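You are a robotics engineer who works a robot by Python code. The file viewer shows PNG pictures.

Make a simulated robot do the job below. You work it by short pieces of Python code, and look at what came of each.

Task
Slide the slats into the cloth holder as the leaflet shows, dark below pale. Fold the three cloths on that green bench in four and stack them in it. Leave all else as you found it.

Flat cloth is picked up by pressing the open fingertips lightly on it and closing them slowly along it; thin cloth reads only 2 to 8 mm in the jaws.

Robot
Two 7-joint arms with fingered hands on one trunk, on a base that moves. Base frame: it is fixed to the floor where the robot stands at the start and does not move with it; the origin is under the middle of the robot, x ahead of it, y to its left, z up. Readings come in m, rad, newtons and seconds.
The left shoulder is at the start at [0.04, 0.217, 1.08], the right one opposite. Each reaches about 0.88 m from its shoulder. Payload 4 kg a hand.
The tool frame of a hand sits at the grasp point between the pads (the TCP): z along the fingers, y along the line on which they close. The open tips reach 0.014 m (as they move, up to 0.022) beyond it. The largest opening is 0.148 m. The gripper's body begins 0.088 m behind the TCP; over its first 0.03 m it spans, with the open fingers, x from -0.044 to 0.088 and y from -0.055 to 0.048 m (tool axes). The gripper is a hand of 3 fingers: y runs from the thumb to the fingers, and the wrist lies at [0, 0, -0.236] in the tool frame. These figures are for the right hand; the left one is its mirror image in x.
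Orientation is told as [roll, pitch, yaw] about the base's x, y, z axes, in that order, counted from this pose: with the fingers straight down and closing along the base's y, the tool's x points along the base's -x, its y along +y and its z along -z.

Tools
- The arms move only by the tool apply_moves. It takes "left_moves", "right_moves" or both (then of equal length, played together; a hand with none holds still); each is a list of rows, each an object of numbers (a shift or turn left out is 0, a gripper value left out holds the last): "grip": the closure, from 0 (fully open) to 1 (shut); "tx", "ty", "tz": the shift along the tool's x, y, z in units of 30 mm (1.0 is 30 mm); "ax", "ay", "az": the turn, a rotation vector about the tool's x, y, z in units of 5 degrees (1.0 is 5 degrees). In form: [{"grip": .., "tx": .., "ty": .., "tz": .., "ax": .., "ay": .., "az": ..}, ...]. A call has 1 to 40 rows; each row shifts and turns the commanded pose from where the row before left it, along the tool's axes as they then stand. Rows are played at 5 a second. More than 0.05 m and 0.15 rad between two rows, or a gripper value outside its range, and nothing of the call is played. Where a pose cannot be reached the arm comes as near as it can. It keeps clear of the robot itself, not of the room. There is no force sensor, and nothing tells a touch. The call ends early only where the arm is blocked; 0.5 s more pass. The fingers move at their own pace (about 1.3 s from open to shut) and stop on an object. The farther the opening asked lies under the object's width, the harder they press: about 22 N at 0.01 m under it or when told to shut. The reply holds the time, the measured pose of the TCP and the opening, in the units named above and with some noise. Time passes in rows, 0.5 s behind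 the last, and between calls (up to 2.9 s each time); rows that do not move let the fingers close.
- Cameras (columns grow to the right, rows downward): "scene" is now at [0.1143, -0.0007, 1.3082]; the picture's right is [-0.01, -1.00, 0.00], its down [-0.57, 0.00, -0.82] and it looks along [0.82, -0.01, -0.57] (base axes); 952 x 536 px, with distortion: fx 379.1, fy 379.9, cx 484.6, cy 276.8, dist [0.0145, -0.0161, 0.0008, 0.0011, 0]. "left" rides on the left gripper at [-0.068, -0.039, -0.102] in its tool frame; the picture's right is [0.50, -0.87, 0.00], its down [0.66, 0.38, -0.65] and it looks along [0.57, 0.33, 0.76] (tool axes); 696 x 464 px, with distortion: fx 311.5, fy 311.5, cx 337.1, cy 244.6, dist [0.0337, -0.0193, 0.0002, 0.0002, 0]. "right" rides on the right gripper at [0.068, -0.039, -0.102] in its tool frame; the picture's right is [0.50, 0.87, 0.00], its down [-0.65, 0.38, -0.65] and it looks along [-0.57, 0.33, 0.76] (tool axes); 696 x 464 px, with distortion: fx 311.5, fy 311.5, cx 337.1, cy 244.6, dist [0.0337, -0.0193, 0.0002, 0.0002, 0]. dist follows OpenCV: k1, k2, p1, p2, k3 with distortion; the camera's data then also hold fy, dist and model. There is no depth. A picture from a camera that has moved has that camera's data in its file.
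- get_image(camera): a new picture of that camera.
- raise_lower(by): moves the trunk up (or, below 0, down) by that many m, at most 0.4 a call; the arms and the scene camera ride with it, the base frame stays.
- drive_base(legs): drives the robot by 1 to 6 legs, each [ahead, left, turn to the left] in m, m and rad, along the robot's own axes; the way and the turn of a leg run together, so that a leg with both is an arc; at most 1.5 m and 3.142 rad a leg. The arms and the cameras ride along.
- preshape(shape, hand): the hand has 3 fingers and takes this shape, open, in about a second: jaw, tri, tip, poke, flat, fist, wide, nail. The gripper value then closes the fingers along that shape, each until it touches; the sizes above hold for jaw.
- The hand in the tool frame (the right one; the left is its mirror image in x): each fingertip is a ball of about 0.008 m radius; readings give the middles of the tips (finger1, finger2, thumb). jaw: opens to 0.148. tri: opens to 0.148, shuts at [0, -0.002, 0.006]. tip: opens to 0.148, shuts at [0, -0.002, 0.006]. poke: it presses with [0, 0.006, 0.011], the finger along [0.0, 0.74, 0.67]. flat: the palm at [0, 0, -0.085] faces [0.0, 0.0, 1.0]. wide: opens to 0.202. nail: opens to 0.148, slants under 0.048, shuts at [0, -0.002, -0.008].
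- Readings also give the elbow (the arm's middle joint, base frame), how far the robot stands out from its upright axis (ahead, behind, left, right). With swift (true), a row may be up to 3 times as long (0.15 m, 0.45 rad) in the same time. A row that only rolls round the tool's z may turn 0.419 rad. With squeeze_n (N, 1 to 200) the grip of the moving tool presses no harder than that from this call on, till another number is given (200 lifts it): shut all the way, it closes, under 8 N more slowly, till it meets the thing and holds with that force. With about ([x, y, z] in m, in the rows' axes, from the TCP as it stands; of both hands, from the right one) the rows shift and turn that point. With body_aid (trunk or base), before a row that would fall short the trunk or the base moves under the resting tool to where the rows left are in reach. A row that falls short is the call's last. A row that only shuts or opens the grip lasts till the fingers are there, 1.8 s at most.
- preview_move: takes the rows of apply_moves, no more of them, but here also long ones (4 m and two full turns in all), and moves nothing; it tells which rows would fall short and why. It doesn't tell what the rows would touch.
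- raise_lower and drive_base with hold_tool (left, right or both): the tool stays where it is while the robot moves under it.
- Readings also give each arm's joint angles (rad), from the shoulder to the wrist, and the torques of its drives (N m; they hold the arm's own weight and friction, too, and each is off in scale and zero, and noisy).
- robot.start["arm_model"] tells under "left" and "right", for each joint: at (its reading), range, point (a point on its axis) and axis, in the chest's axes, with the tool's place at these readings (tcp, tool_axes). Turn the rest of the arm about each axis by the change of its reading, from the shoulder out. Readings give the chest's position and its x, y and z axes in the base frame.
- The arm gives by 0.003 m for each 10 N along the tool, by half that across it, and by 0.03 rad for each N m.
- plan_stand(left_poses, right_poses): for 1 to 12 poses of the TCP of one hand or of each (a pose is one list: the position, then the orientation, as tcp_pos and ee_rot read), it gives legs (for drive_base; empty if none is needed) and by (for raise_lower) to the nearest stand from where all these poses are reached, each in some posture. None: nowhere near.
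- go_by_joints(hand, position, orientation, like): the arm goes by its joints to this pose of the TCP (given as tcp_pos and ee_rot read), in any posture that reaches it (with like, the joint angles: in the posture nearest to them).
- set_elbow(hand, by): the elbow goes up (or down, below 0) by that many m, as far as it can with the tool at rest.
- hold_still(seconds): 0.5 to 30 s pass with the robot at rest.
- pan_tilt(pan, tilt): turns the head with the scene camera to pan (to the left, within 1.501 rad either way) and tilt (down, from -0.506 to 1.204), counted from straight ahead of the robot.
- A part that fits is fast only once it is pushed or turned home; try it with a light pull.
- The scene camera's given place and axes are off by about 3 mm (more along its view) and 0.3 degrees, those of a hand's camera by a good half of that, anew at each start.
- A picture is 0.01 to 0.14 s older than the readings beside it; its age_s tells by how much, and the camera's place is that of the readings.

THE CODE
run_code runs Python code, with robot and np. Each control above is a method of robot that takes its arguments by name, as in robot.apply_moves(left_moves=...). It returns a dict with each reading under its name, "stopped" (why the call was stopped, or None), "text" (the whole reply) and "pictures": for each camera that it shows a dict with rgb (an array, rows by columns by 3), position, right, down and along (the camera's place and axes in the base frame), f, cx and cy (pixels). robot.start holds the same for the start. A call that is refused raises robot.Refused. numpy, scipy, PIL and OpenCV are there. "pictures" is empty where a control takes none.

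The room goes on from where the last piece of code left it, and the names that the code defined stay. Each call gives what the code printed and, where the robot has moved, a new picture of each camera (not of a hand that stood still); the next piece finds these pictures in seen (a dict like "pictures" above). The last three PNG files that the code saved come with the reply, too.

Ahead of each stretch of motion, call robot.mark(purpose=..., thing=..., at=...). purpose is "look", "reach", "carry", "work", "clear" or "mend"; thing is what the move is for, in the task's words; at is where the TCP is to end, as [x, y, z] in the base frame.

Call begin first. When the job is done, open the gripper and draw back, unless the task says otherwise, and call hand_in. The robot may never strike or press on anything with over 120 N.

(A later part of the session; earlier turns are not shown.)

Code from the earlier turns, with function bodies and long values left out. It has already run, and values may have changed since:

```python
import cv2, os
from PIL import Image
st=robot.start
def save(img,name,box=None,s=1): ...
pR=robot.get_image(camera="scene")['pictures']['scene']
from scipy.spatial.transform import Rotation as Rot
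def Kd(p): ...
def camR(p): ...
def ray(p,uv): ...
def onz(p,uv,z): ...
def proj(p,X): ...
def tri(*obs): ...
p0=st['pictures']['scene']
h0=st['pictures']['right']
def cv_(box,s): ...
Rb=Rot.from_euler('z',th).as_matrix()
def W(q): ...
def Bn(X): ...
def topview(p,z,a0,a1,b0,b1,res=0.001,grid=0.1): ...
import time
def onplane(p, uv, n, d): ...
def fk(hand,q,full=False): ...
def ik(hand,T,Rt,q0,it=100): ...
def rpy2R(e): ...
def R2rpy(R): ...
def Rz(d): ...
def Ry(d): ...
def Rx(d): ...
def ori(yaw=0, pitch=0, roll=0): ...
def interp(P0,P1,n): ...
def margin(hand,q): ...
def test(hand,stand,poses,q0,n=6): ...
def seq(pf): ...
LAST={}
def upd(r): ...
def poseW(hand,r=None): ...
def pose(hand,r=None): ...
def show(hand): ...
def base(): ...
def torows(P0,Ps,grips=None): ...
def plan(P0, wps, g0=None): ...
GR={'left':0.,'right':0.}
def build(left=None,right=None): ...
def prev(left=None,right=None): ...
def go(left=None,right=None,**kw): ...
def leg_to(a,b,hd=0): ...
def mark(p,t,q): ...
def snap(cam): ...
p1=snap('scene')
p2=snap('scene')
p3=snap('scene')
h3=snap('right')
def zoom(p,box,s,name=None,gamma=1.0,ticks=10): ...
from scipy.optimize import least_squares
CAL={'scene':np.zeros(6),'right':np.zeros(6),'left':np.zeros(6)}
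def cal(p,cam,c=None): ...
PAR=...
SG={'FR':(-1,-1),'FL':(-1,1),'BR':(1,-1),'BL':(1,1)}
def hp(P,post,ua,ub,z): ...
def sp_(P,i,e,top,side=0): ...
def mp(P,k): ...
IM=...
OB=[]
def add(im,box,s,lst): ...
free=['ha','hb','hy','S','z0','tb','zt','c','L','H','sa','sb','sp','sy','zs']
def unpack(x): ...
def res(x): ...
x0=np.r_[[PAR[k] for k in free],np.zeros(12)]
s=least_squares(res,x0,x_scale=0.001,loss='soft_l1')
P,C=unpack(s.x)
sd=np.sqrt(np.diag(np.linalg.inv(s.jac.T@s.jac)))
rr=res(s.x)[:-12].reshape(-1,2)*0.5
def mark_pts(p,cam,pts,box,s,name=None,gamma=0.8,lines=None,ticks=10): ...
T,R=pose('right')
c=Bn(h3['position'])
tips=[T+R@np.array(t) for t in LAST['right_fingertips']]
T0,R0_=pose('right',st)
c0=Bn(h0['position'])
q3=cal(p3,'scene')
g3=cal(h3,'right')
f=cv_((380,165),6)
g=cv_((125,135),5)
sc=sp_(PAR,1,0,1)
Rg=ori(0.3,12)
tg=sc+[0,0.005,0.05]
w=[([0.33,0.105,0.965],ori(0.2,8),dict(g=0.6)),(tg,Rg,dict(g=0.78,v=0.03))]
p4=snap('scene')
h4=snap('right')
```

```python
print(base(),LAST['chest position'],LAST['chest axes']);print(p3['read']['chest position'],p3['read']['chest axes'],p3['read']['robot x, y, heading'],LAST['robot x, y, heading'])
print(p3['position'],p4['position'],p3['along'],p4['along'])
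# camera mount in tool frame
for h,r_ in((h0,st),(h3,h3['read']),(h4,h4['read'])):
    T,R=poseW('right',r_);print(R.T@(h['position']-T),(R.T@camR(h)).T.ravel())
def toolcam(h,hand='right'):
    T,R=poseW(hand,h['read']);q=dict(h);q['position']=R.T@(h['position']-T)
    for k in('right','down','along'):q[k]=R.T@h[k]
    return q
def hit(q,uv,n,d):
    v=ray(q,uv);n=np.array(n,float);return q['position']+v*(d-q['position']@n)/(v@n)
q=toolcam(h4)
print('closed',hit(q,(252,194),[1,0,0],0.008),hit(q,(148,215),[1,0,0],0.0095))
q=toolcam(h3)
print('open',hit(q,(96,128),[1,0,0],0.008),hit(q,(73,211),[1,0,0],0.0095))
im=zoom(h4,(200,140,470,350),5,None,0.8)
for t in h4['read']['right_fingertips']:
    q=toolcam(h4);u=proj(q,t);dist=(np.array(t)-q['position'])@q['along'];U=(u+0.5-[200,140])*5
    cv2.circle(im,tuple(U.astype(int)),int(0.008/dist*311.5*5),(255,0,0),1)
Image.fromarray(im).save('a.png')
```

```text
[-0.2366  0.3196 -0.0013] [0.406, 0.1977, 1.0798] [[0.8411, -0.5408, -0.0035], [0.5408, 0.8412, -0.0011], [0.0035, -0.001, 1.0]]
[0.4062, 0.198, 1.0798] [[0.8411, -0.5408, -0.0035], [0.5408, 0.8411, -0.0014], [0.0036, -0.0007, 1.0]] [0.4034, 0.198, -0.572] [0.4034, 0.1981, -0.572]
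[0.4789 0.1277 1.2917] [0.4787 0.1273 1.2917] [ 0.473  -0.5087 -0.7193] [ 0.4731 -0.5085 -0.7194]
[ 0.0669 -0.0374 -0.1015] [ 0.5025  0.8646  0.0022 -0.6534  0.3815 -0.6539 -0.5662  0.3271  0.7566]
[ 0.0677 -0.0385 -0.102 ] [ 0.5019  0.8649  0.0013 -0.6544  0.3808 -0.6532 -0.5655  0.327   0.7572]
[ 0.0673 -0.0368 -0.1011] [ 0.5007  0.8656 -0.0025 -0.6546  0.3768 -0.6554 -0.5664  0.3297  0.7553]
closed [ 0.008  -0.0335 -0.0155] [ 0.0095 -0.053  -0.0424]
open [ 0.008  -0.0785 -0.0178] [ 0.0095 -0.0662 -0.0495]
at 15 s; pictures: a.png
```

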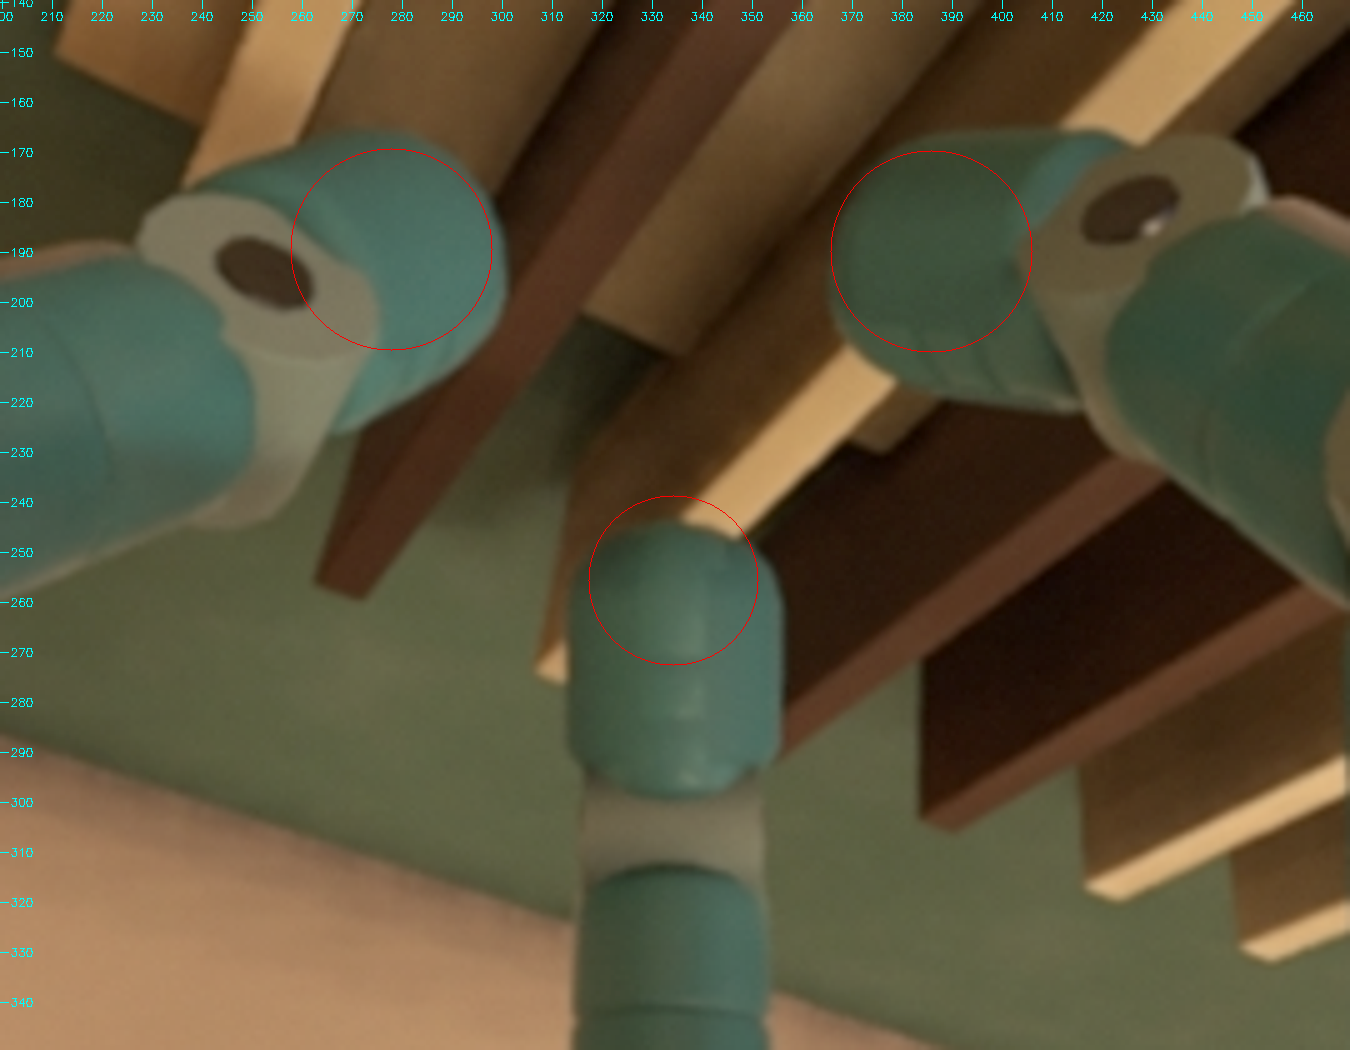

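```python
sa_=np.arcsin(0.6540)
MNT={'right':(np.array([0.0676,-0.0390,-0.1020]),np.array([[0.5,0.8660254,0],[-np.cos(sa_)*0.8660254,np.cos(sa_)*0.5,-np.sin(sa_)],[-np.sin(sa_)*0.8660254,np.sin(sa_)*0.5,np.cos(sa_)]]).T)}
M=np.diag([-1.,1,1]);Rm=M@MNT['right'][1];Rm[:,0]*=-1;MNT['left']=(M@MNT['right'][0],Rm)
print(MNT)
def tcp_from(h,hand):
    R=camR(h)@MNT[hand][1].T;return np.array(h['position'])-R@MNT[hand][0],R
def sync(hand):
    h=snap(hand);T,R=tcp_from(h,hand);LAST[hand+'_tcp_pos']=T;LAST[hand+'_ee_rot']=R2rpy(R);h['read']=dict(LAST);return h
for h in(h0,h3,h4):
    T,R=tcp_from(h,'right');print(Bn(T),np.degrees(R2rpy(Rb.T@R)))
h0['read']={k:v for k,v in st.items() if k not in('pictures',)};p0['read']=h0['read'];pR['read']=h0['read'];p1['read']=dict(p1['read']);
print(h4['position'],snap('right')['position'],repr(h4['along']))
def boxes(P,slats):
    out=[]
    Rh=Rz(np.degrees(P['hy']));ch=np.array([P['ha'],P['hb'],0]);S=P['S'];zb_=P['z0']+P['tb'];c,l,w=P['c'],P['l'],P['w']
    def hb(x0,x1,y0,y1,z0,z1,nm): out.append((ch+Rh@np.array([(x0+x1)/2,(y0+y1)/2,(z0+z1)/2]),Rh,np.abs([x1-x0,y1-y0,z1-z0])/2,nm))
    hb(-S,S,-S,S,P['z0'],zb_,'base')
    for k,(sa,sb) in SG.items():
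        for nm,(u0,u1,v0,v1) in dict(core=(0,c,0,c),la=(c,c+l,0,w),lb=(0,w,c,c+l),li=(c,c+l,c,c+l)).items():
            hb(sa*(S-u0),sa*(S-u1),sb*(S-v0),sb*(S-v1),zb_,P['zt'],k+nm)
    Rs=Rz(np.degrees(P['sy']))
    for i in slats: out.append((sp_(P,i,0,0.5),Rs,np.array([P['L'],P['t'],P['H']])/2,'s%d'%i))
    out.append((np.array([P['sa'],P['sb'],0.81]),Rs,np.array([0.07,0.158,0.008]),'rack'))
    out.append((np.array([0.107,0.565,0.932]),Ry(28.5),np.array([0.002,0.212,0.152]),'leaf'))
    return out
def occl(o,X,bx,eps=0.0004):
    d=X-o;hid=np.zeros(len(X),bool)
    for c,R,h,nm in bx:
        oo=(o-c)@R;dd=d@R;dd=np.where(abs(dd)<1e-9,1e-9,dd);hh=h-eps
        t1=(-hh-oo)/dd;t2=(hh-oo)/dd;tn=np.minimum(t1,t2).max(1);tf=np.maximum(t1,t2).min(1)
        hid|=(tn<tf)&(tn<1)&(tf>0)
    return hid
def handcaps(hand,T,R,tips):
    caps=[];sx=1 if hand=='right' else -1
    for t in tips:
        t=np.array(t);r=np.hypot(*t[:2]);e=t[:2]/r;f=np.clip((r-0.0247)/(0.082-0.0247),-0.4,1)
        prof=[(r,0.006,0.011),(0.0335+f*0.045,-0.0155-f*0.002,0.012),(0.053+f*0.013,-0.0424-f*0.007,0.0135),(0.04,-0.09,0.015)]
        for A_,B_ in zip(prof,prof[1:]): caps.append((T+R@np.r_[e*A_[0],A_[1]],T+R@np.r_[e*B_[0],B_[1]],B_[2]))
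    caps+=[(T+R@np.array([0,0,-0.12]),T+R@np.array([0,0,-0.25]),0.056)]
    return caps
def capocc(o,X,caps):
    hid=np.zeros(len(X),bool);d=X-o;n2=(d*d).sum(1)
    for A_,B_,r in caps:
        for s in np.linspace(0,1,7):
            c=A_+(B_-A_)*s-o;t=np.clip(d@c/n2,0,1);hid|=np.linalg.norm(d*t[:,None]-c,axis=1)<r
    return hid
def boxedges(bx):
    E=[]
    for bi,(c,R,h,nm) in enumerate(bx):
        if nm in('rack','leaf'): continue
        for ax in range(3):
            o=[i for i in range(3) if i!=ax]
            for s1 in(-1,1):
                for s2 in(-1,1):
                    v=np.zeros(3);v[o[0]]=s1;v[o[1]]=s2
                    if nm[0] in'FB':
                        sa,sb=SG[nm[:2]];part=nm[2:]
                        if ax!=2:
                            if v[2]<0: continue
                            outer=(v[0]==sa) if ax==1 else (v[1]==sb)
                            if part=='core' and not outer: continue
                            if part=='li' and outer: continue
                            if part=='la' and not((ax==0 and outer) or (ax==1 and not outer)): continue
                            if part=='lb' and not((ax==1 and outer) or (ax==0 and not outer)): continue
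                        else:
                            oa,ob=v[0]==sa,v[1]==sb
                            if part=='core' and not(oa and ob): continue
                            if part=='la' and oa: continue
                            if part=='lb' and ob: continue
                            if part=='li' and oa and ob: continue
                    E.append((bi,ax,v))
    return E
from scipy.ndimage import map_coordinates, gaussian_filter
def measure(p,cam,bx,C,caps,maskpoly=None,win=2.5,step=3,thr=3.0,only=None):
    q=cal(p,cam,C);o=Bn(q['position']);img=gaussian_filter(p['rgb'].astype(float),(0.5,0.5,0));Hh,Ww=img.shape[:2];out=[]
    for bi,ax,v in boxedges(bx):
        c,R,h,nm=bx[bi]
        if only and nm not in only: continue
        e=np.zeros(3);e[ax]=1;lim=1-0.0025/h[ax]
        ends=np.array([c+R@((v+s*e)*h) for s in(-lim,lim)])
        if (((W(ends)-q['position'])@q['along'])<0.03).any(): continue
        n=int(np.clip(np.linalg.norm(np.diff(proj(q,W(ends)),axis=0))/step,1,40))
        loc=v+np.linspace(-lim,lim,n+2)[1:-1,None]*e;X=c+(loc*h)@R.T
        cc=(W(X)-q['position'])@camR(q)
        ok=~occl(o,X,bx)&~capocc(o,X,caps)&(np.hypot(cc[:,0],cc[:,1])<1.6*cc[:,2])
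        u=proj(q,W(X));tg=proj(q,W(X+0.001*R[:,ax]))-u;tg/=np.linalg.norm(tg,axis=1)[:,None];nr=np.c_[-tg[:,1],tg[:,0]]
        ok&=(u[:,0]>5)&(u[:,0]<Ww-6)&(u[:,1]>5)&(u[:,1]<Hh-6)
        ss=np.arange(-win-0.5,win+0.51,0.25)
        for i in np.where(ok)[0]:
            if maskpoly is not None and any(cv2.pointPolygonTest(np.array(m,np.float32),tuple(u[i]),False)>=0 for m in maskpoly): continue
            pr=0
            for k in(-1,0,1):
                pt=u[i]+k*tg[i]+ss[:,None]*nr[i]
                pr=pr+np.stack([map_coordinates(img[:,:,j],[pt[:,1],pt[:,0]],order=1) for j in range(3)],1)/3
            g=np.linalg.norm(pr[4:]-pr[:-4],axis=1)/1.73;sg=ss[2:-2];j=g.argmax()
            if j<2 or j>len(g)-3 or g[j]<thr: continue
            a0,a1=max(0,j-3),min(len(g),j+4);wt=np.maximum(g[a0:a1]-0.7*g[j],0);s0=(wt*sg[a0:a1]).sum()/wt.sum()
            out.append((bi,loc[i],u[i]+s0*nr[i],nr[i],g[j]))
    return out
chest=[(255,540),(320,480),(515,428),(575,432),(625,465),(672,540)]
def rcaps(r_,extra=True):
    T,R=pose('right',r_);c=handcaps('right',T,R,r_['right_fingertips']);return c
VIEW={}
def addview(nm,p,cam,slats,mask=None,hr=None):
    caps=rcaps(p['read'])
    if cam=='scene':
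        T,R=pose('right',p['read']);caps.append((T+R@np.array([0.04,-0.02,-0.11]),T+R@np.array([0.085,-0.05,-0.115]),0.02))
        caps.append((T+R@np.array([0,0,-0.236]),Bn(p['read']['right_elbow']),0.07))
    VIEW[nm]=dict(p=p,cam=cam,slats=list(slats),caps=caps,mask=mask)
al=range(8)
addview('p0',p0,'scene',al);addview('h0',h0,'right',al);addview('p2',p2,'scene',al);addview('pR',pR,'scene',al);addview('p3',p3,'scene',al,[chest]);addview('h3',h3,'right',al);addview('p4',p4,'scene',al,[chest]);addview('h4',h4,'right',al)
def fit(free,views,iters=3,win=2.5,calfree=True,posesd=(0.0003,0.0006)):
    global PAR
    for it in range(iters):
        MS={}
        for k in views:
            V=VIEW[k];m=measure(V['p'],V['cam'],boxes(PAR,V['slats']),CAL[V['cam']],V['caps'],V['mask'],win if it<iters-1 else 1.75)
            MS[k]=[np.array([x[j] for x in m]) for j in range(5)]
        n=len(free)
        def un(x):
            P=dict(PAR);P.update(zip(free,x[:n]));return P,({'scene':x[n:n+6],'right':x[n+6:n+12]} if calfree else CAL)
        def rs(x,det=False):
            P,C=un(x);R_={}
            for vi,k in enumerate(views):
                V=VIEW[k];bx=boxes(P,V['slats']);bi,loc,u,nr,g=MS[k]
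                cs=np.array([b[0] for b in bx])[bi];Rs=np.array([b[1] for b in bx])[bi];hs=np.array([b[2] for b in bx])[bi]
                X=cs+np.einsum('nij,nj->ni',Rs,loc*hs)
                R_[k]=((proj(cal(V['p'],V['cam'],C[V['cam']]+x[n+12+6*vi:n+18+6*vi]),W(X))-u)*nr).sum(1)
            if det: return R_
            pr=[x[n:n+6]/np.r_[0.003,0.003,0.004,[0.005]*3],x[n+6:n+12]/np.r_[[0.0017]*3,[0.003]*3],x[n+12:]/np.tile(np.r_[[posesd[0]]*3,[posesd[1]]*3],len(views))]
            pr+=[np.array([P[k]/0.001 for k in free if k[:2] in('da','db')])]
            r_=np.concatenate(list(R_.values()))/0.4;r_=np.sign(r_)*np.sqrt(np.log1p(r_*r_))*0.6
            return np.concatenate([r_]+pr)
        x0=np.r_[[PAR.get(k,0) for k in free],CAL['scene'],CAL['right'],np.zeros(6*len(views))]
        s=least_squares(rs,x0,x_scale=0.001,max_nfev=15);P,C=un(s.x);PAR=P;CAL.update(C)
    sd=np.sqrt(np.diag(np.linalg.inv(s.jac.T@s.jac)))
    print({k:(round(float(P[k]),4),round(float(sd[i]),4)) for i,k in enumerate(free)});print(CAL)
    for vi,(k,v) in enumerate(rs(s.x,True).items()): print(k,len(v),np.median(abs(v)).round(2),s.x[n+12+6*vi:n+18+6*vi])
    return MS
t0=time.time()
FREE=['ha','hb','hy','S','z0','tb','zt','c','l','w','L','H','t','sa','sb','sp','sy','zs']
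MS=fit(FREE,list(VIEW),3,3.0);print(time.time()-t0)
def overlay(k,box,s,name):
    V=VIEW[k];im=zoom(V['p'],box,s,None,0.8);bx=boxes(PAR,V['slats']);q=cal(V['p'],V['cam'])
    bi,loc,u,nr,g=MS[k]
    for b,l_,uu in zip(bi,loc,u):
        c,R,h,nm=bx[b];pp=(proj(q,W(c+R@(l_*h)))+0.5-box[:2])*s
        cv2.circle(im,tuple(pp.astype(int)),1,(0,255,255),-1)
    Image.fromarray(im).save(name)
overlay('h3',(120,130,460,390),4,'a.png');overlay('h4',(200,0,696,345),2.6,'b.png');overlay('p4',(380,165,700,460),4,'c.png')
```

```text
{'right': (array([ 0.0676, -0.039 , -0.102 ]), array([[ 0.5   , -0.6551, -0.5664],
       [ 0.866 ,  0.3782,  0.327 ],
       [ 0.    , -0.654 ,  0.7565]])), 'left': (array([-0.0676, -0.039 , -0.102 ]), array([[ 0.5   ,  0.6551,  0.5664],
       [-0.866 ,  0.3782,  0.327 ],
       [-0.    , -0.654 ,  0.7565]]))}
[-0.0209 -0.0057  0.9898] [-0.0593  0.0591 32.8101]
[0.1712 0.128  0.9893] [-0.1527  0.1837 -0.0018]
[0.4314 0.0894 0.9043] [  0.1065 -12.0506   0.2031]
[ 0.7464 -0.3426  0.9899] [ 0.7464 -0.3426  0.9899] array([ 0.7767, -0.1054, -0.6209])
{'ha': (0.1672, 0.0005), 'hb': (0.1704, 0.0006), 'hy': (0.0056, 0.0008), 'S': (0.1379, 0.0001), 'z0': (0.8015, 0.0012), 'tb': (0.0117, 0.0002), 'zt': (0.9083, 0.0012), 'c': (0.0214, 0.0001), 'l': (0.0107, 0.0001), 'w': (0.0108, 0.0001), 'L': (0.2269, 0.0004), 'H': (0.0441, 0.0002), 't': (0.0087, 0.0), 'sa': (0.4318, 0.0006), 'sb': (0.1818, 0.0006), 'sp': (0.038, 0.0), 'sy': (0.0047, 0.0009), 'zs': (0.8085, 0.0012)}
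{'scene': array([-0.0017, -0.0031,  0.001 ,  0.0005, -0.0031, -0.001 ]), 'right': array([ 0.0008, -0.0017, -0.0005,  0.0003,  0.0011, -0.0052]), 'left': array([0., 0., 0., 0., 0., 0.])}
p0 593 0.14 [-0.0001 -0.0001  0.      0.0002  0.0001  0.0002]
h0 429 0.17 [ 0.0001 -0.0003 -0.0001  0.0004  0.0003  0.0003]
p2 542 0.14 [-0.     -0.0002 -0.      0.0003 -0.      0.0001]
pR 500 0.14 [-0.0001 -0.     -0.0001 -0.0001 -0.0003 -0.0003]
p3 811 0.13 [ 0.0001  0.0001  0.     -0.0001  0.0001  0.0001]
h3 1149 0.14 [-0.0002  0.0004 -0.     -0.0006 -0.0002 -0.0002]
p4 935 0.12 [ 0.0001  0.0001  0.     -0.0002  0.0001  0.    ]
h4 317 0.16 [ 0.0001 -0.0001  0.0001  0.0001 -0.     -0.0003]
39.14989948272705
at 15 s; pictures: a.png, b.png, c.png
```

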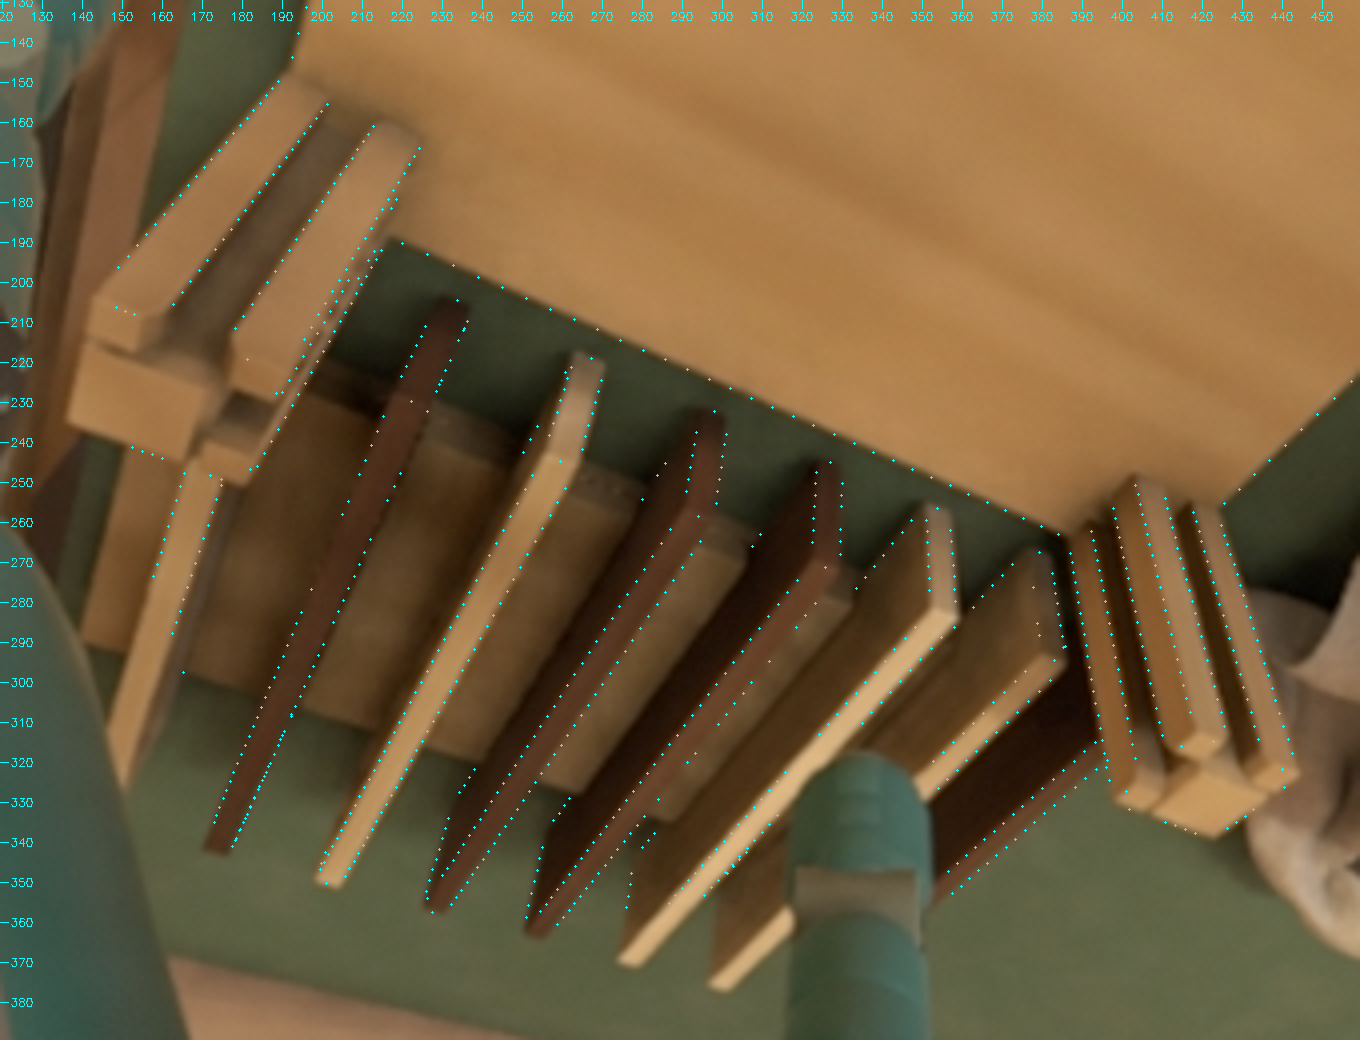

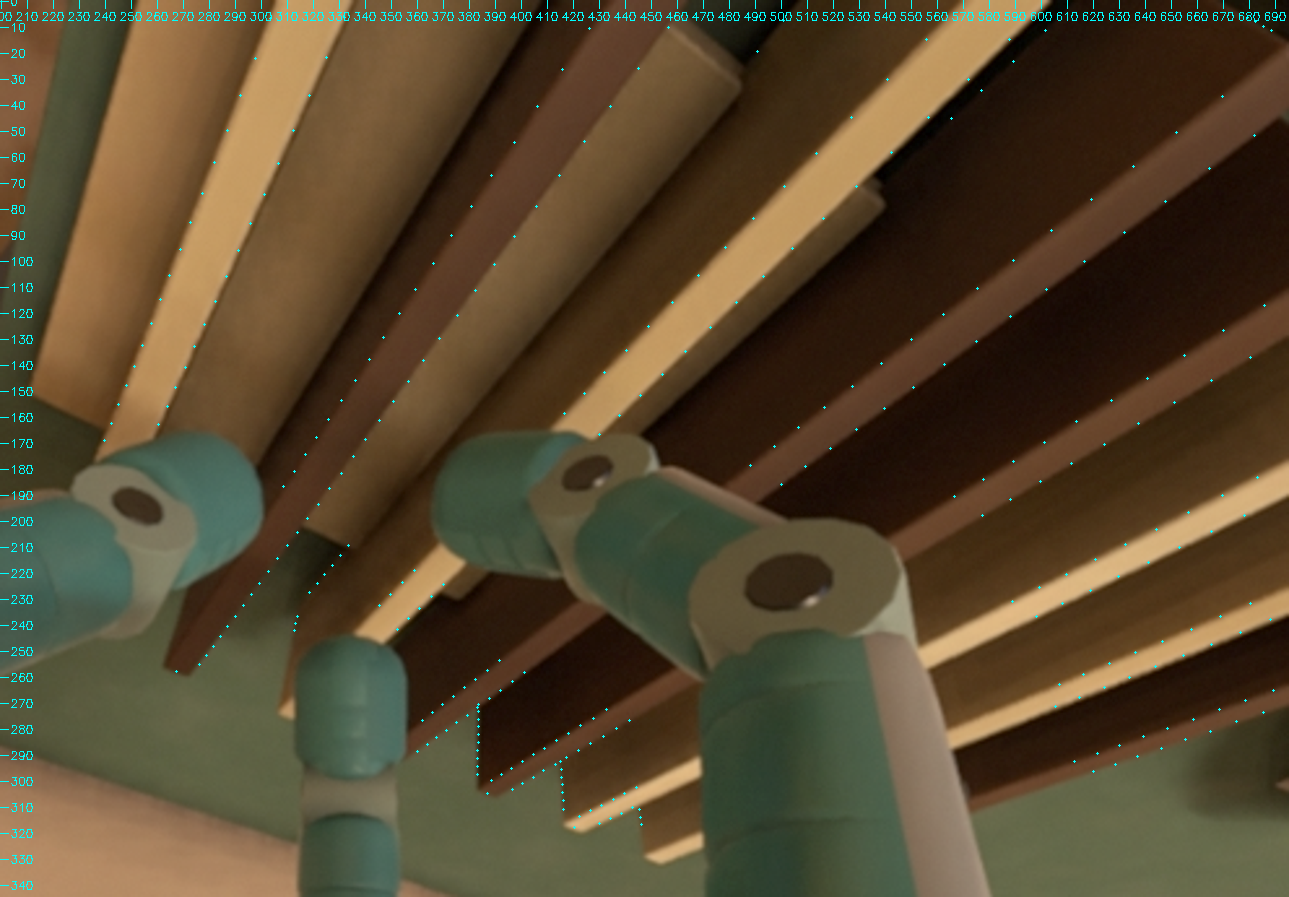

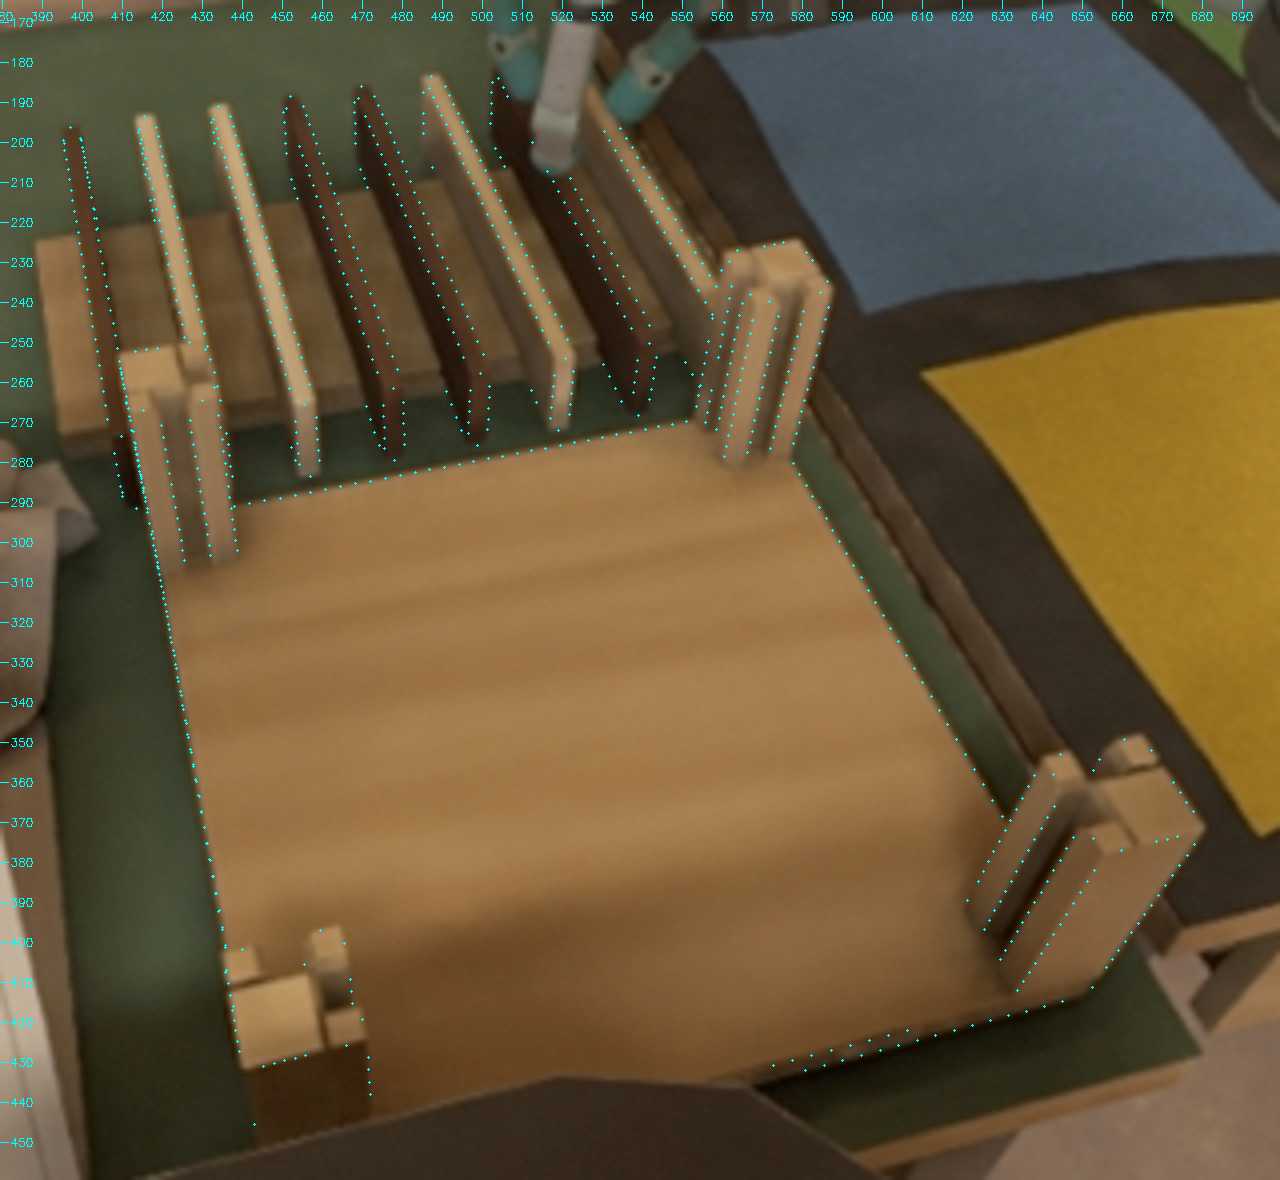

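```python
_go=go
def go(left=None,right=None,**kw):
    out,gE,n=build(left,right)
    for i in range(0,n,40):
        r=upd(robot.apply_moves(**{k:v[i:i+40] for k,v in out.items()},**kw))
        if r['stopped']: print('STOPPED',r['stopped']);break
    GR.update(gE)
    for h in gE: HC[h]=sync(h);show(h)
    return r
HC={}
sync('right')
def pickpose(i,pitch=12,yo=-0.005,d=0.013):
    sc=sp_(PAR,i,0,1);R=ori(np.degrees(PAR['sy']),pitch)
    return sc+[0,0,-d]-R@np.array([0,yo,0.006]),R
T,Rg=pickpose(1);print(T)
mark("reach","dark slat",T)
go(right=[(T+[0,0,0.03],Rg,dict(n=2,g=0.815,ramp=False)),(T,Rg,dict(n=3))])
h5=HC['right'];print(LAST['right_fingertips'])
```

```text
[0.431  0.0918 0.8455]
right [0.4292 0.0935 0.8461] [  0.16 -12.02   0.23] gap 0.026 q [ 1.5   0.51 -1.43  1.15 -2.34  1.77  1.65]
[[0.0191, 0.0116, 0.0061], [-0.0186, 0.0109, 0.0062], [0.0004, -0.0218, 0.0065]]
at 16 s; pictures: scene, right
```

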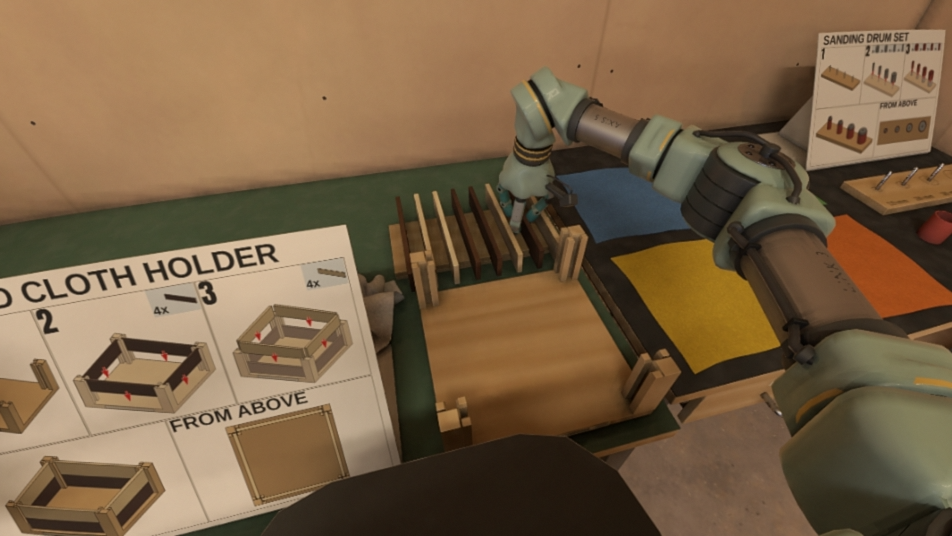

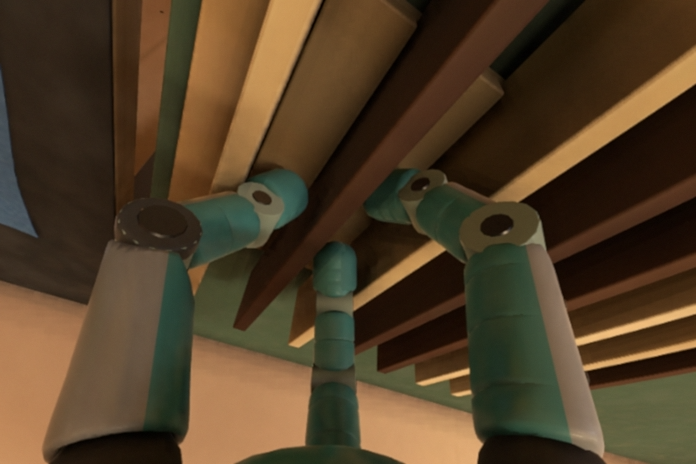

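```python
Th4,Rh4=tcp_from(h4,'right');Th4=Bn(Th4);Rh4=Rb.T@Rh4
CMD={'right':(tg+(T-Th4),ori(0.3,12)@Rh4.T@Rg),'left':pose('left')}
print(CMD['right'][0],np.degrees(R2rpy(CMD['right'][1])))
def build(left=None,right=None):
    out={};gE={};PE={}
    for h,w in(('left',left),('right',right)):
        if w is None: continue
        P0=CMD[h];Ps,gs,g=plan(P0,w,GR[h]);out[h+'_moves']=torows(P0,Ps,gs);gE[h]=(g,Ps[-1])
    n=max(len(v) for v in out.values())
    for v in out.values(): v+=[{'tx':0.}]*(n-len(v))
    return out,gE,n
def go(left=None,right=None,**kw):
    out,gE,n=build(left,right);bad=False
    for i in range(0,n,40):
        r=upd(robot.apply_moves(**{k:v[i:i+40] for k,v in out.items()},**kw))
        if r['stopped'] or 'short' in r['text']: print('STOPPED',r['stopped'],r['text'][:400]);bad=True;break
    for h in gE:
        GR[h]=gE[h][0];HC[h]=sync(h);show(h)
        CMD[h]=pose(h) if bad else gE[h][1]
        T_,R_=pose(h);print('   err mm',((T_-gE[h][1][0])*1000).round(1),'deg',np.degrees(Rot.from_matrix(R_@gE[h][1][1].T).as_rotvec()).round(2))
    r['bad']=bad
    return r
mark("reach","dark slat",T)
go(right=[(T,Rg,dict(n=1)),(None,None,dict(n=1,g=1.0))],squeeze_n=20)
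h6=HC['right'];print(LAST['right_fingertips'])
mark("carry","dark slat",T+[0,0,0.12])
go(right=[(T+[0,0,0.02],None,dict(n=2)),(T+[0,0,0.125],None,dict(n=3))])
h7=HC['right'];p7=snap('scene');print(LAST['right_fingertips'])
Image.fromarray(h6['rgb']).save('a.png')
```

```text
[0.4304 0.0933 0.8451] [ -0.1064 -11.9492   0.366 ]
right [0.4296 0.0919 0.8455] [  0.13 -12.02   0.12] gap 0.0094 q [ 1.5   0.51 -1.43  1.14 -2.34  1.77  1.65]
   err mm [-1.3  0.1  0. ] deg [ 0.13 -0.02 -0.12]
[[0.0077, 0.0073, 0.0041], [-0.0062, 0.0057, 0.0053], [0.0002, -0.0151, 0.006]]
right [0.4302 0.0911 0.9693] [  0.18 -12.07   0.12] gap 0.0103 q [ 1.74  0.47 -1.48  1.05 -2.28  1.97  1.5 ]
   err mm [-0.7 -0.7 -1.1] deg [ 0.18 -0.07 -0.11]
[[0.0059, 0.0059, 0.0033], [-0.0048, 0.0062, 0.0036], [-0.0001, -0.0124, 0.0059]]
at 19 s; pictures: scene, right, a.png
```

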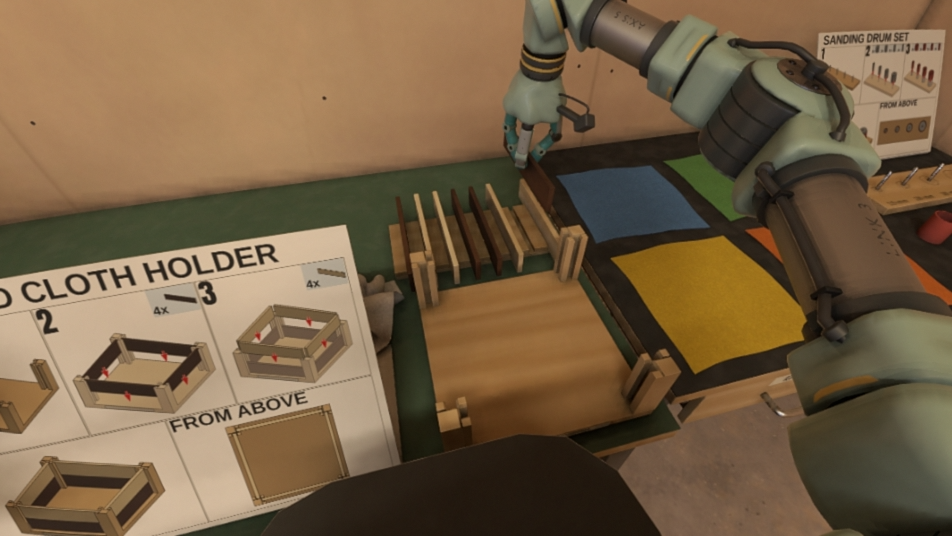

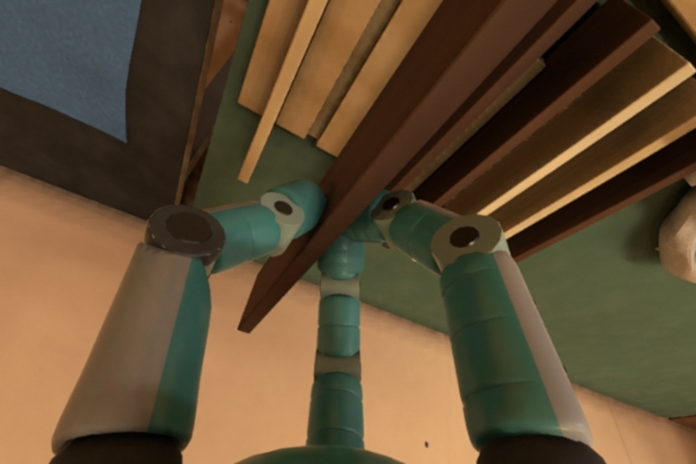

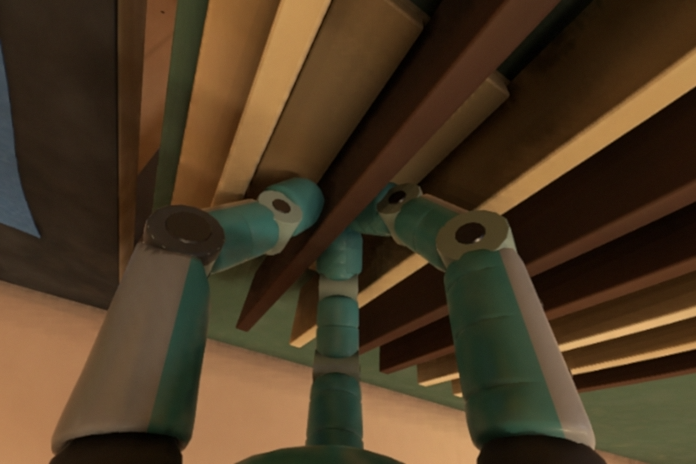

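```python
def slatbox(T,R,x,pitch):
    # x: dx,dy,dz (mm-like, m) of the slat's top centre in the level hand frame; rx,ry,rz
    Rl=R@(ori(0,pitch).T)   # level frame riding with the tool
    Rs=Rl@Rot.from_rotvec(x[3:]).as_matrix()
    top=T+Rl@x[:3]
    return (top-Rs[:,2]*PAR['H']/2,Rs,np.array([PAR['L'],PAR['t'],PAR['H']])/2,'held')
def fit_held(views,x0,pitch,wins=(6,4,2.5,1.75),others=None,draw=None):
    x=np.array(x0,float)
    for win in wins:
        D=[]
        for p,cam in views:
            T,R=pose('right',p['read']);caps=rcaps(p['read'])
            caps=[(a,b,r*0.92) for a,b,r in caps]
            if cam=='scene':
                caps.append((T+R@np.array([0.04,-0.02,-0.11]),T+R@np.array([0.085,-0.05,-0.115]),0.02));caps.append((T+R@np.array([0,0,-0.236]),Bn(p['read']['right_elbow']),0.07))
            bx=[slatbox(T,R,x,pitch)]+(others or [])
            m=measure(p,cam,bx,CAL[cam],caps,[chest] if cam=='scene' else None,win if cam!='scene' else min(win,2.5),step=2,thr=1.8,only=['held'])
            if len(m): D.append((cal(p,cam),T,R,[np.array([k[j] for k in m]) for j in range(5)]))
        def rs(x,det=False):
            o=[]
            for q,T,R,(bi,loc,u,nr,g) in D:
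                c,Rs,h,_=slatbox(T,R,x,pitch);o.append(((proj(q,W(c+(loc*h)@Rs.T))-u)*nr).sum(1))
            if det: return o
            r_=np.concatenate(o)/(0.25*win);return np.r_[np.sign(r_)*np.sqrt(np.log1p(r_*r_))*0.7,(x-x0)/np.r_[0.003,0.003,0.003,0.1,0.03,0.03]]
        s=least_squares(rs,x,x_scale=[1e-3]*3+[1e-2]*3);x=s.x
    sd=np.sqrt(np.diag(np.linalg.inv(s.jac.T@s.jac)))
    print('held mm',(x[:3]*1e3).round(1),'deg',np.degrees(x[3:]).round(2),'sd',(sd[:3]*1e3).round(1),np.degrees(sd[3:]).round(2),[(len(o),np.median(abs(o)).round(2)) for o in rs(x,True)])
    return x
def boxlines(b):
    c,R,h,_=b;L=[]
    for ax in range(3):
        o=[i for i in range(3) if i!=ax]
        for s1 in(-1,1):
            for s2 in(-1,1):
                v=np.zeros(3);v[o[0]]=s1;v[o[1]]=s2;e=np.zeros(3);e[ax]=1
                ts=np.linspace(-1,1,9 if ax==0 else 2)
                L+=[(c+R@((v+e*t0)*h),c+R@((v+e*t1)*h)) for t0,t1 in zip(ts,ts[1:])]
    return L
def drawheld(p,cam,x,pitch,box,s,name):
    T,R=pose('right',p['read']);q=cal(p,cam)
    L=[l for l in boxlines(slatbox(T,R,x,pitch)) if all(((W(X)-q['position'])/np.linalg.norm(W(X)-q['position']))@q['along']>0.55 for X in l)]
    im=mark_pts(p,cam,[],box,s,None,0.6,L,20);im0=zoom(p,box,s,None,0.6,20)
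    im=cv2.addWeighted(im,0.45,im0,0.55,0)
    if name: Image.fromarray(im).save(name)
    return im
T6,R6=pose('right',h6['read']);Rl=R6@ori(0,12).T
x6=np.r_[Rl.T@(sp_(PAR,1,0,1)-T6),Rot.from_matrix(Rl.T@Rz(np.degrees(PAR['sy']))).as_rotvec()];print(x6)
x6f=fit_held([(h6,'right')],x6,12)
x7=fit_held([(h7,'right'),(p7,'scene')],x6f+[0,0.002,0,0.03,0,0],12,wins=(9,6,4,2.5,1.75))
drawheld(h7,'right',x7,12,(220,0,600,345),3,'a.png');drawheld(p7,'scene',x7,12,(480,110,600,230),7,'b.png');
```

```text
[ 0.0026 -0.005   0.0071 -0.0022  0.0003  0.0021]
held mm [ 6.6 -4.1  5. ] deg [ 1.18 -0.1   0.05] sd [2.5 0.2 0.5] [0.15 0.35 0.13] [(111, np.float64(0.16))]
held mm [ 3.1 -4.9  7.4] deg [2.36 0.63 0.77] sd [0.6 0.1 0.2] [0.11 0.14 0.05] [(106, np.float64(0.12)), (75, np.float64(0.12))]
at 19 s; pictures: a.png, b.png
```

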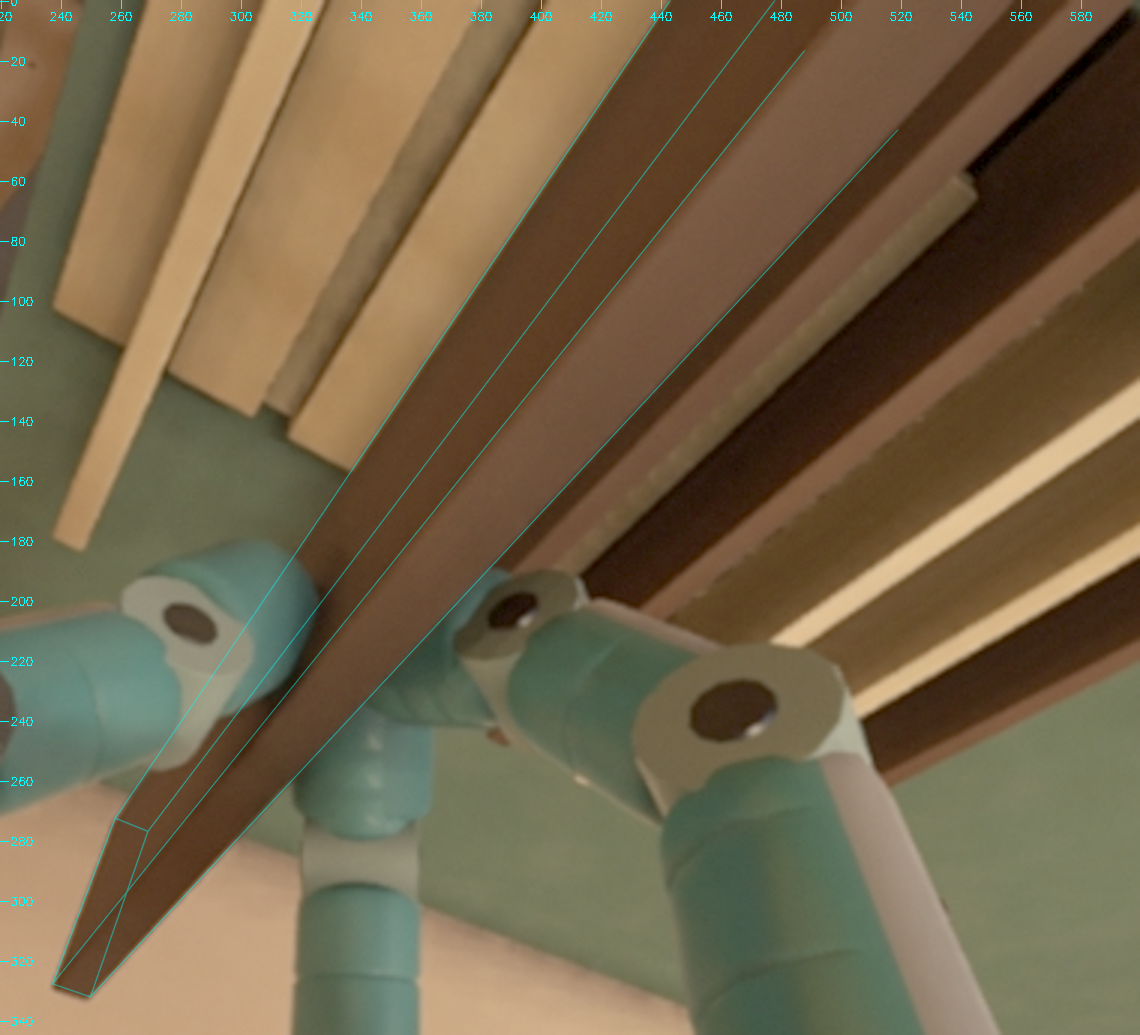

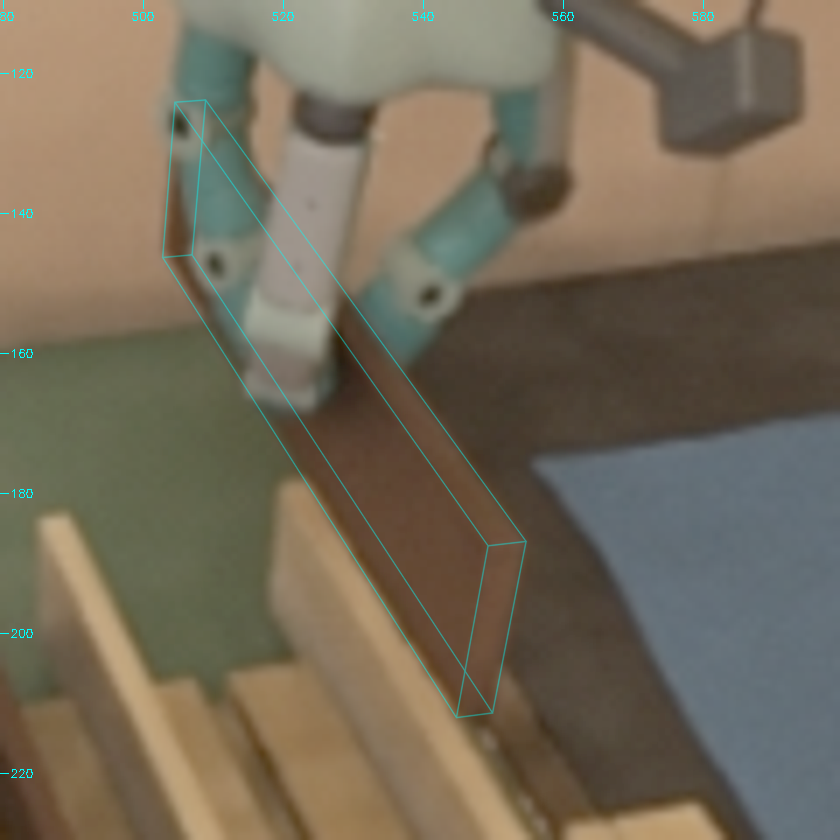

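```python
def slot(side,zbot):
    g=PAR['S']-(PAR['w']+PAR['c'])/2;Rh=Rz(np.degrees(PAR['hy']))
    off,yaw={'right':((0,-g),0),'left':((0,g),0),'back':((g,0),90),'front':((-g,0),90)}[side]
    return np.array([PAR['ha'],PAR['hb'],zbot+PAR['H']])+Rh@np.array([*off,0]),Rh@Rz(yaw)
def tcp_for(side,zbot,x,pitch):
    top,Rs=slot(side,zbot);Rl=Rs@Rot.from_rotvec(x[3:]).as_matrix().T
    return top-Rl@x[:3],Rl@ori(0,pitch)
def slot_err(side,x,pitch):
    T,R=pose('right');c,Rs,h,_=slatbox(T,R,x,pitch);top,Rg_=slot(side,PAR['zt']);b0=top-[0,0,PAR['H']]
    E=[Rg_.T@(c+Rs@np.array([e*h[0],0,-h[2]])-b0)-[e*h[0],0,0] for e in(-1,1)]
    print('bottom ends err mm (along,across,height over post):',(np.array(E)*1e3).round(1).tolist(),'rot',np.degrees(Rot.from_matrix(Rg_.T@Rs).as_rotvec()).round(2));return np.array(E)
T1,R1=tcp_for('right',PAR['zt']+0.008,x7,12);print(T1,np.degrees(R2rpy(R1)))
mark("carry","dark slat",tcp_for('right',PAR['z0']+PAR['tb'],x7,12)[0])
w=[(T1+[0.02,0,0.016],R1,dict(v=0.04)),(T1,R1,dict(n=2))]
prev(right=w);go(right=w)
h8=HC['right'];p8=snap('scene');print(LAST['right_fingertips'])
x8=fit_held([(h8,'right'),(p8,'scene')],x7,12,others=boxes(PAR,[]))
slot_err('right',x8,12)
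drawheld(h8,'right',x8,12,(200,0,600,360),3,'a.png');drawheld(p8,'scene',x8,12,(540,180,720,400),5,'b.png');
```

```text
[0.1649 0.0532 0.9528] [ -2.4141 -12.6346   0.072 ]
9 rows: every row is in reach
right fingertips at the last pose, as now bent (base frame): [[0.594, -0.236, 0.949], [0.603, -0.242, 0.951], [0.589, -0.256, 0.949]]
right [0.1643 0.0511 0.9542] [ -1.98 -12.6   -0.07] gap 0.0102 q [ 1.72  1.03 -1.35  2.3  -2.26  2.18  2.08]
   err mm [-0.5 -2.1  1.4] deg [ 0.43  0.03 -0.05]
[[0.0059, 0.0059, 0.0033], [-0.0048, 0.0062, 0.0036], [-0.0001, -0.0124, 0.0059]]
held mm [ 2.7 -4.6  7. ] deg [2.34 0.19 0.78] sd [0.2 0.1 0.1] [0.1  0.1  0.03] [(104, np.float64(0.12)), (80, np.float64(0.18))]
bottom ends err mm (along,across,height over post): [[-0.6, -1.6, 8.0], [-0.6, -1.7, 9.7]] rot [ 0.4  -0.41 -0.03]
at 21 s; pictures: scene, right, a.png, b.png
```

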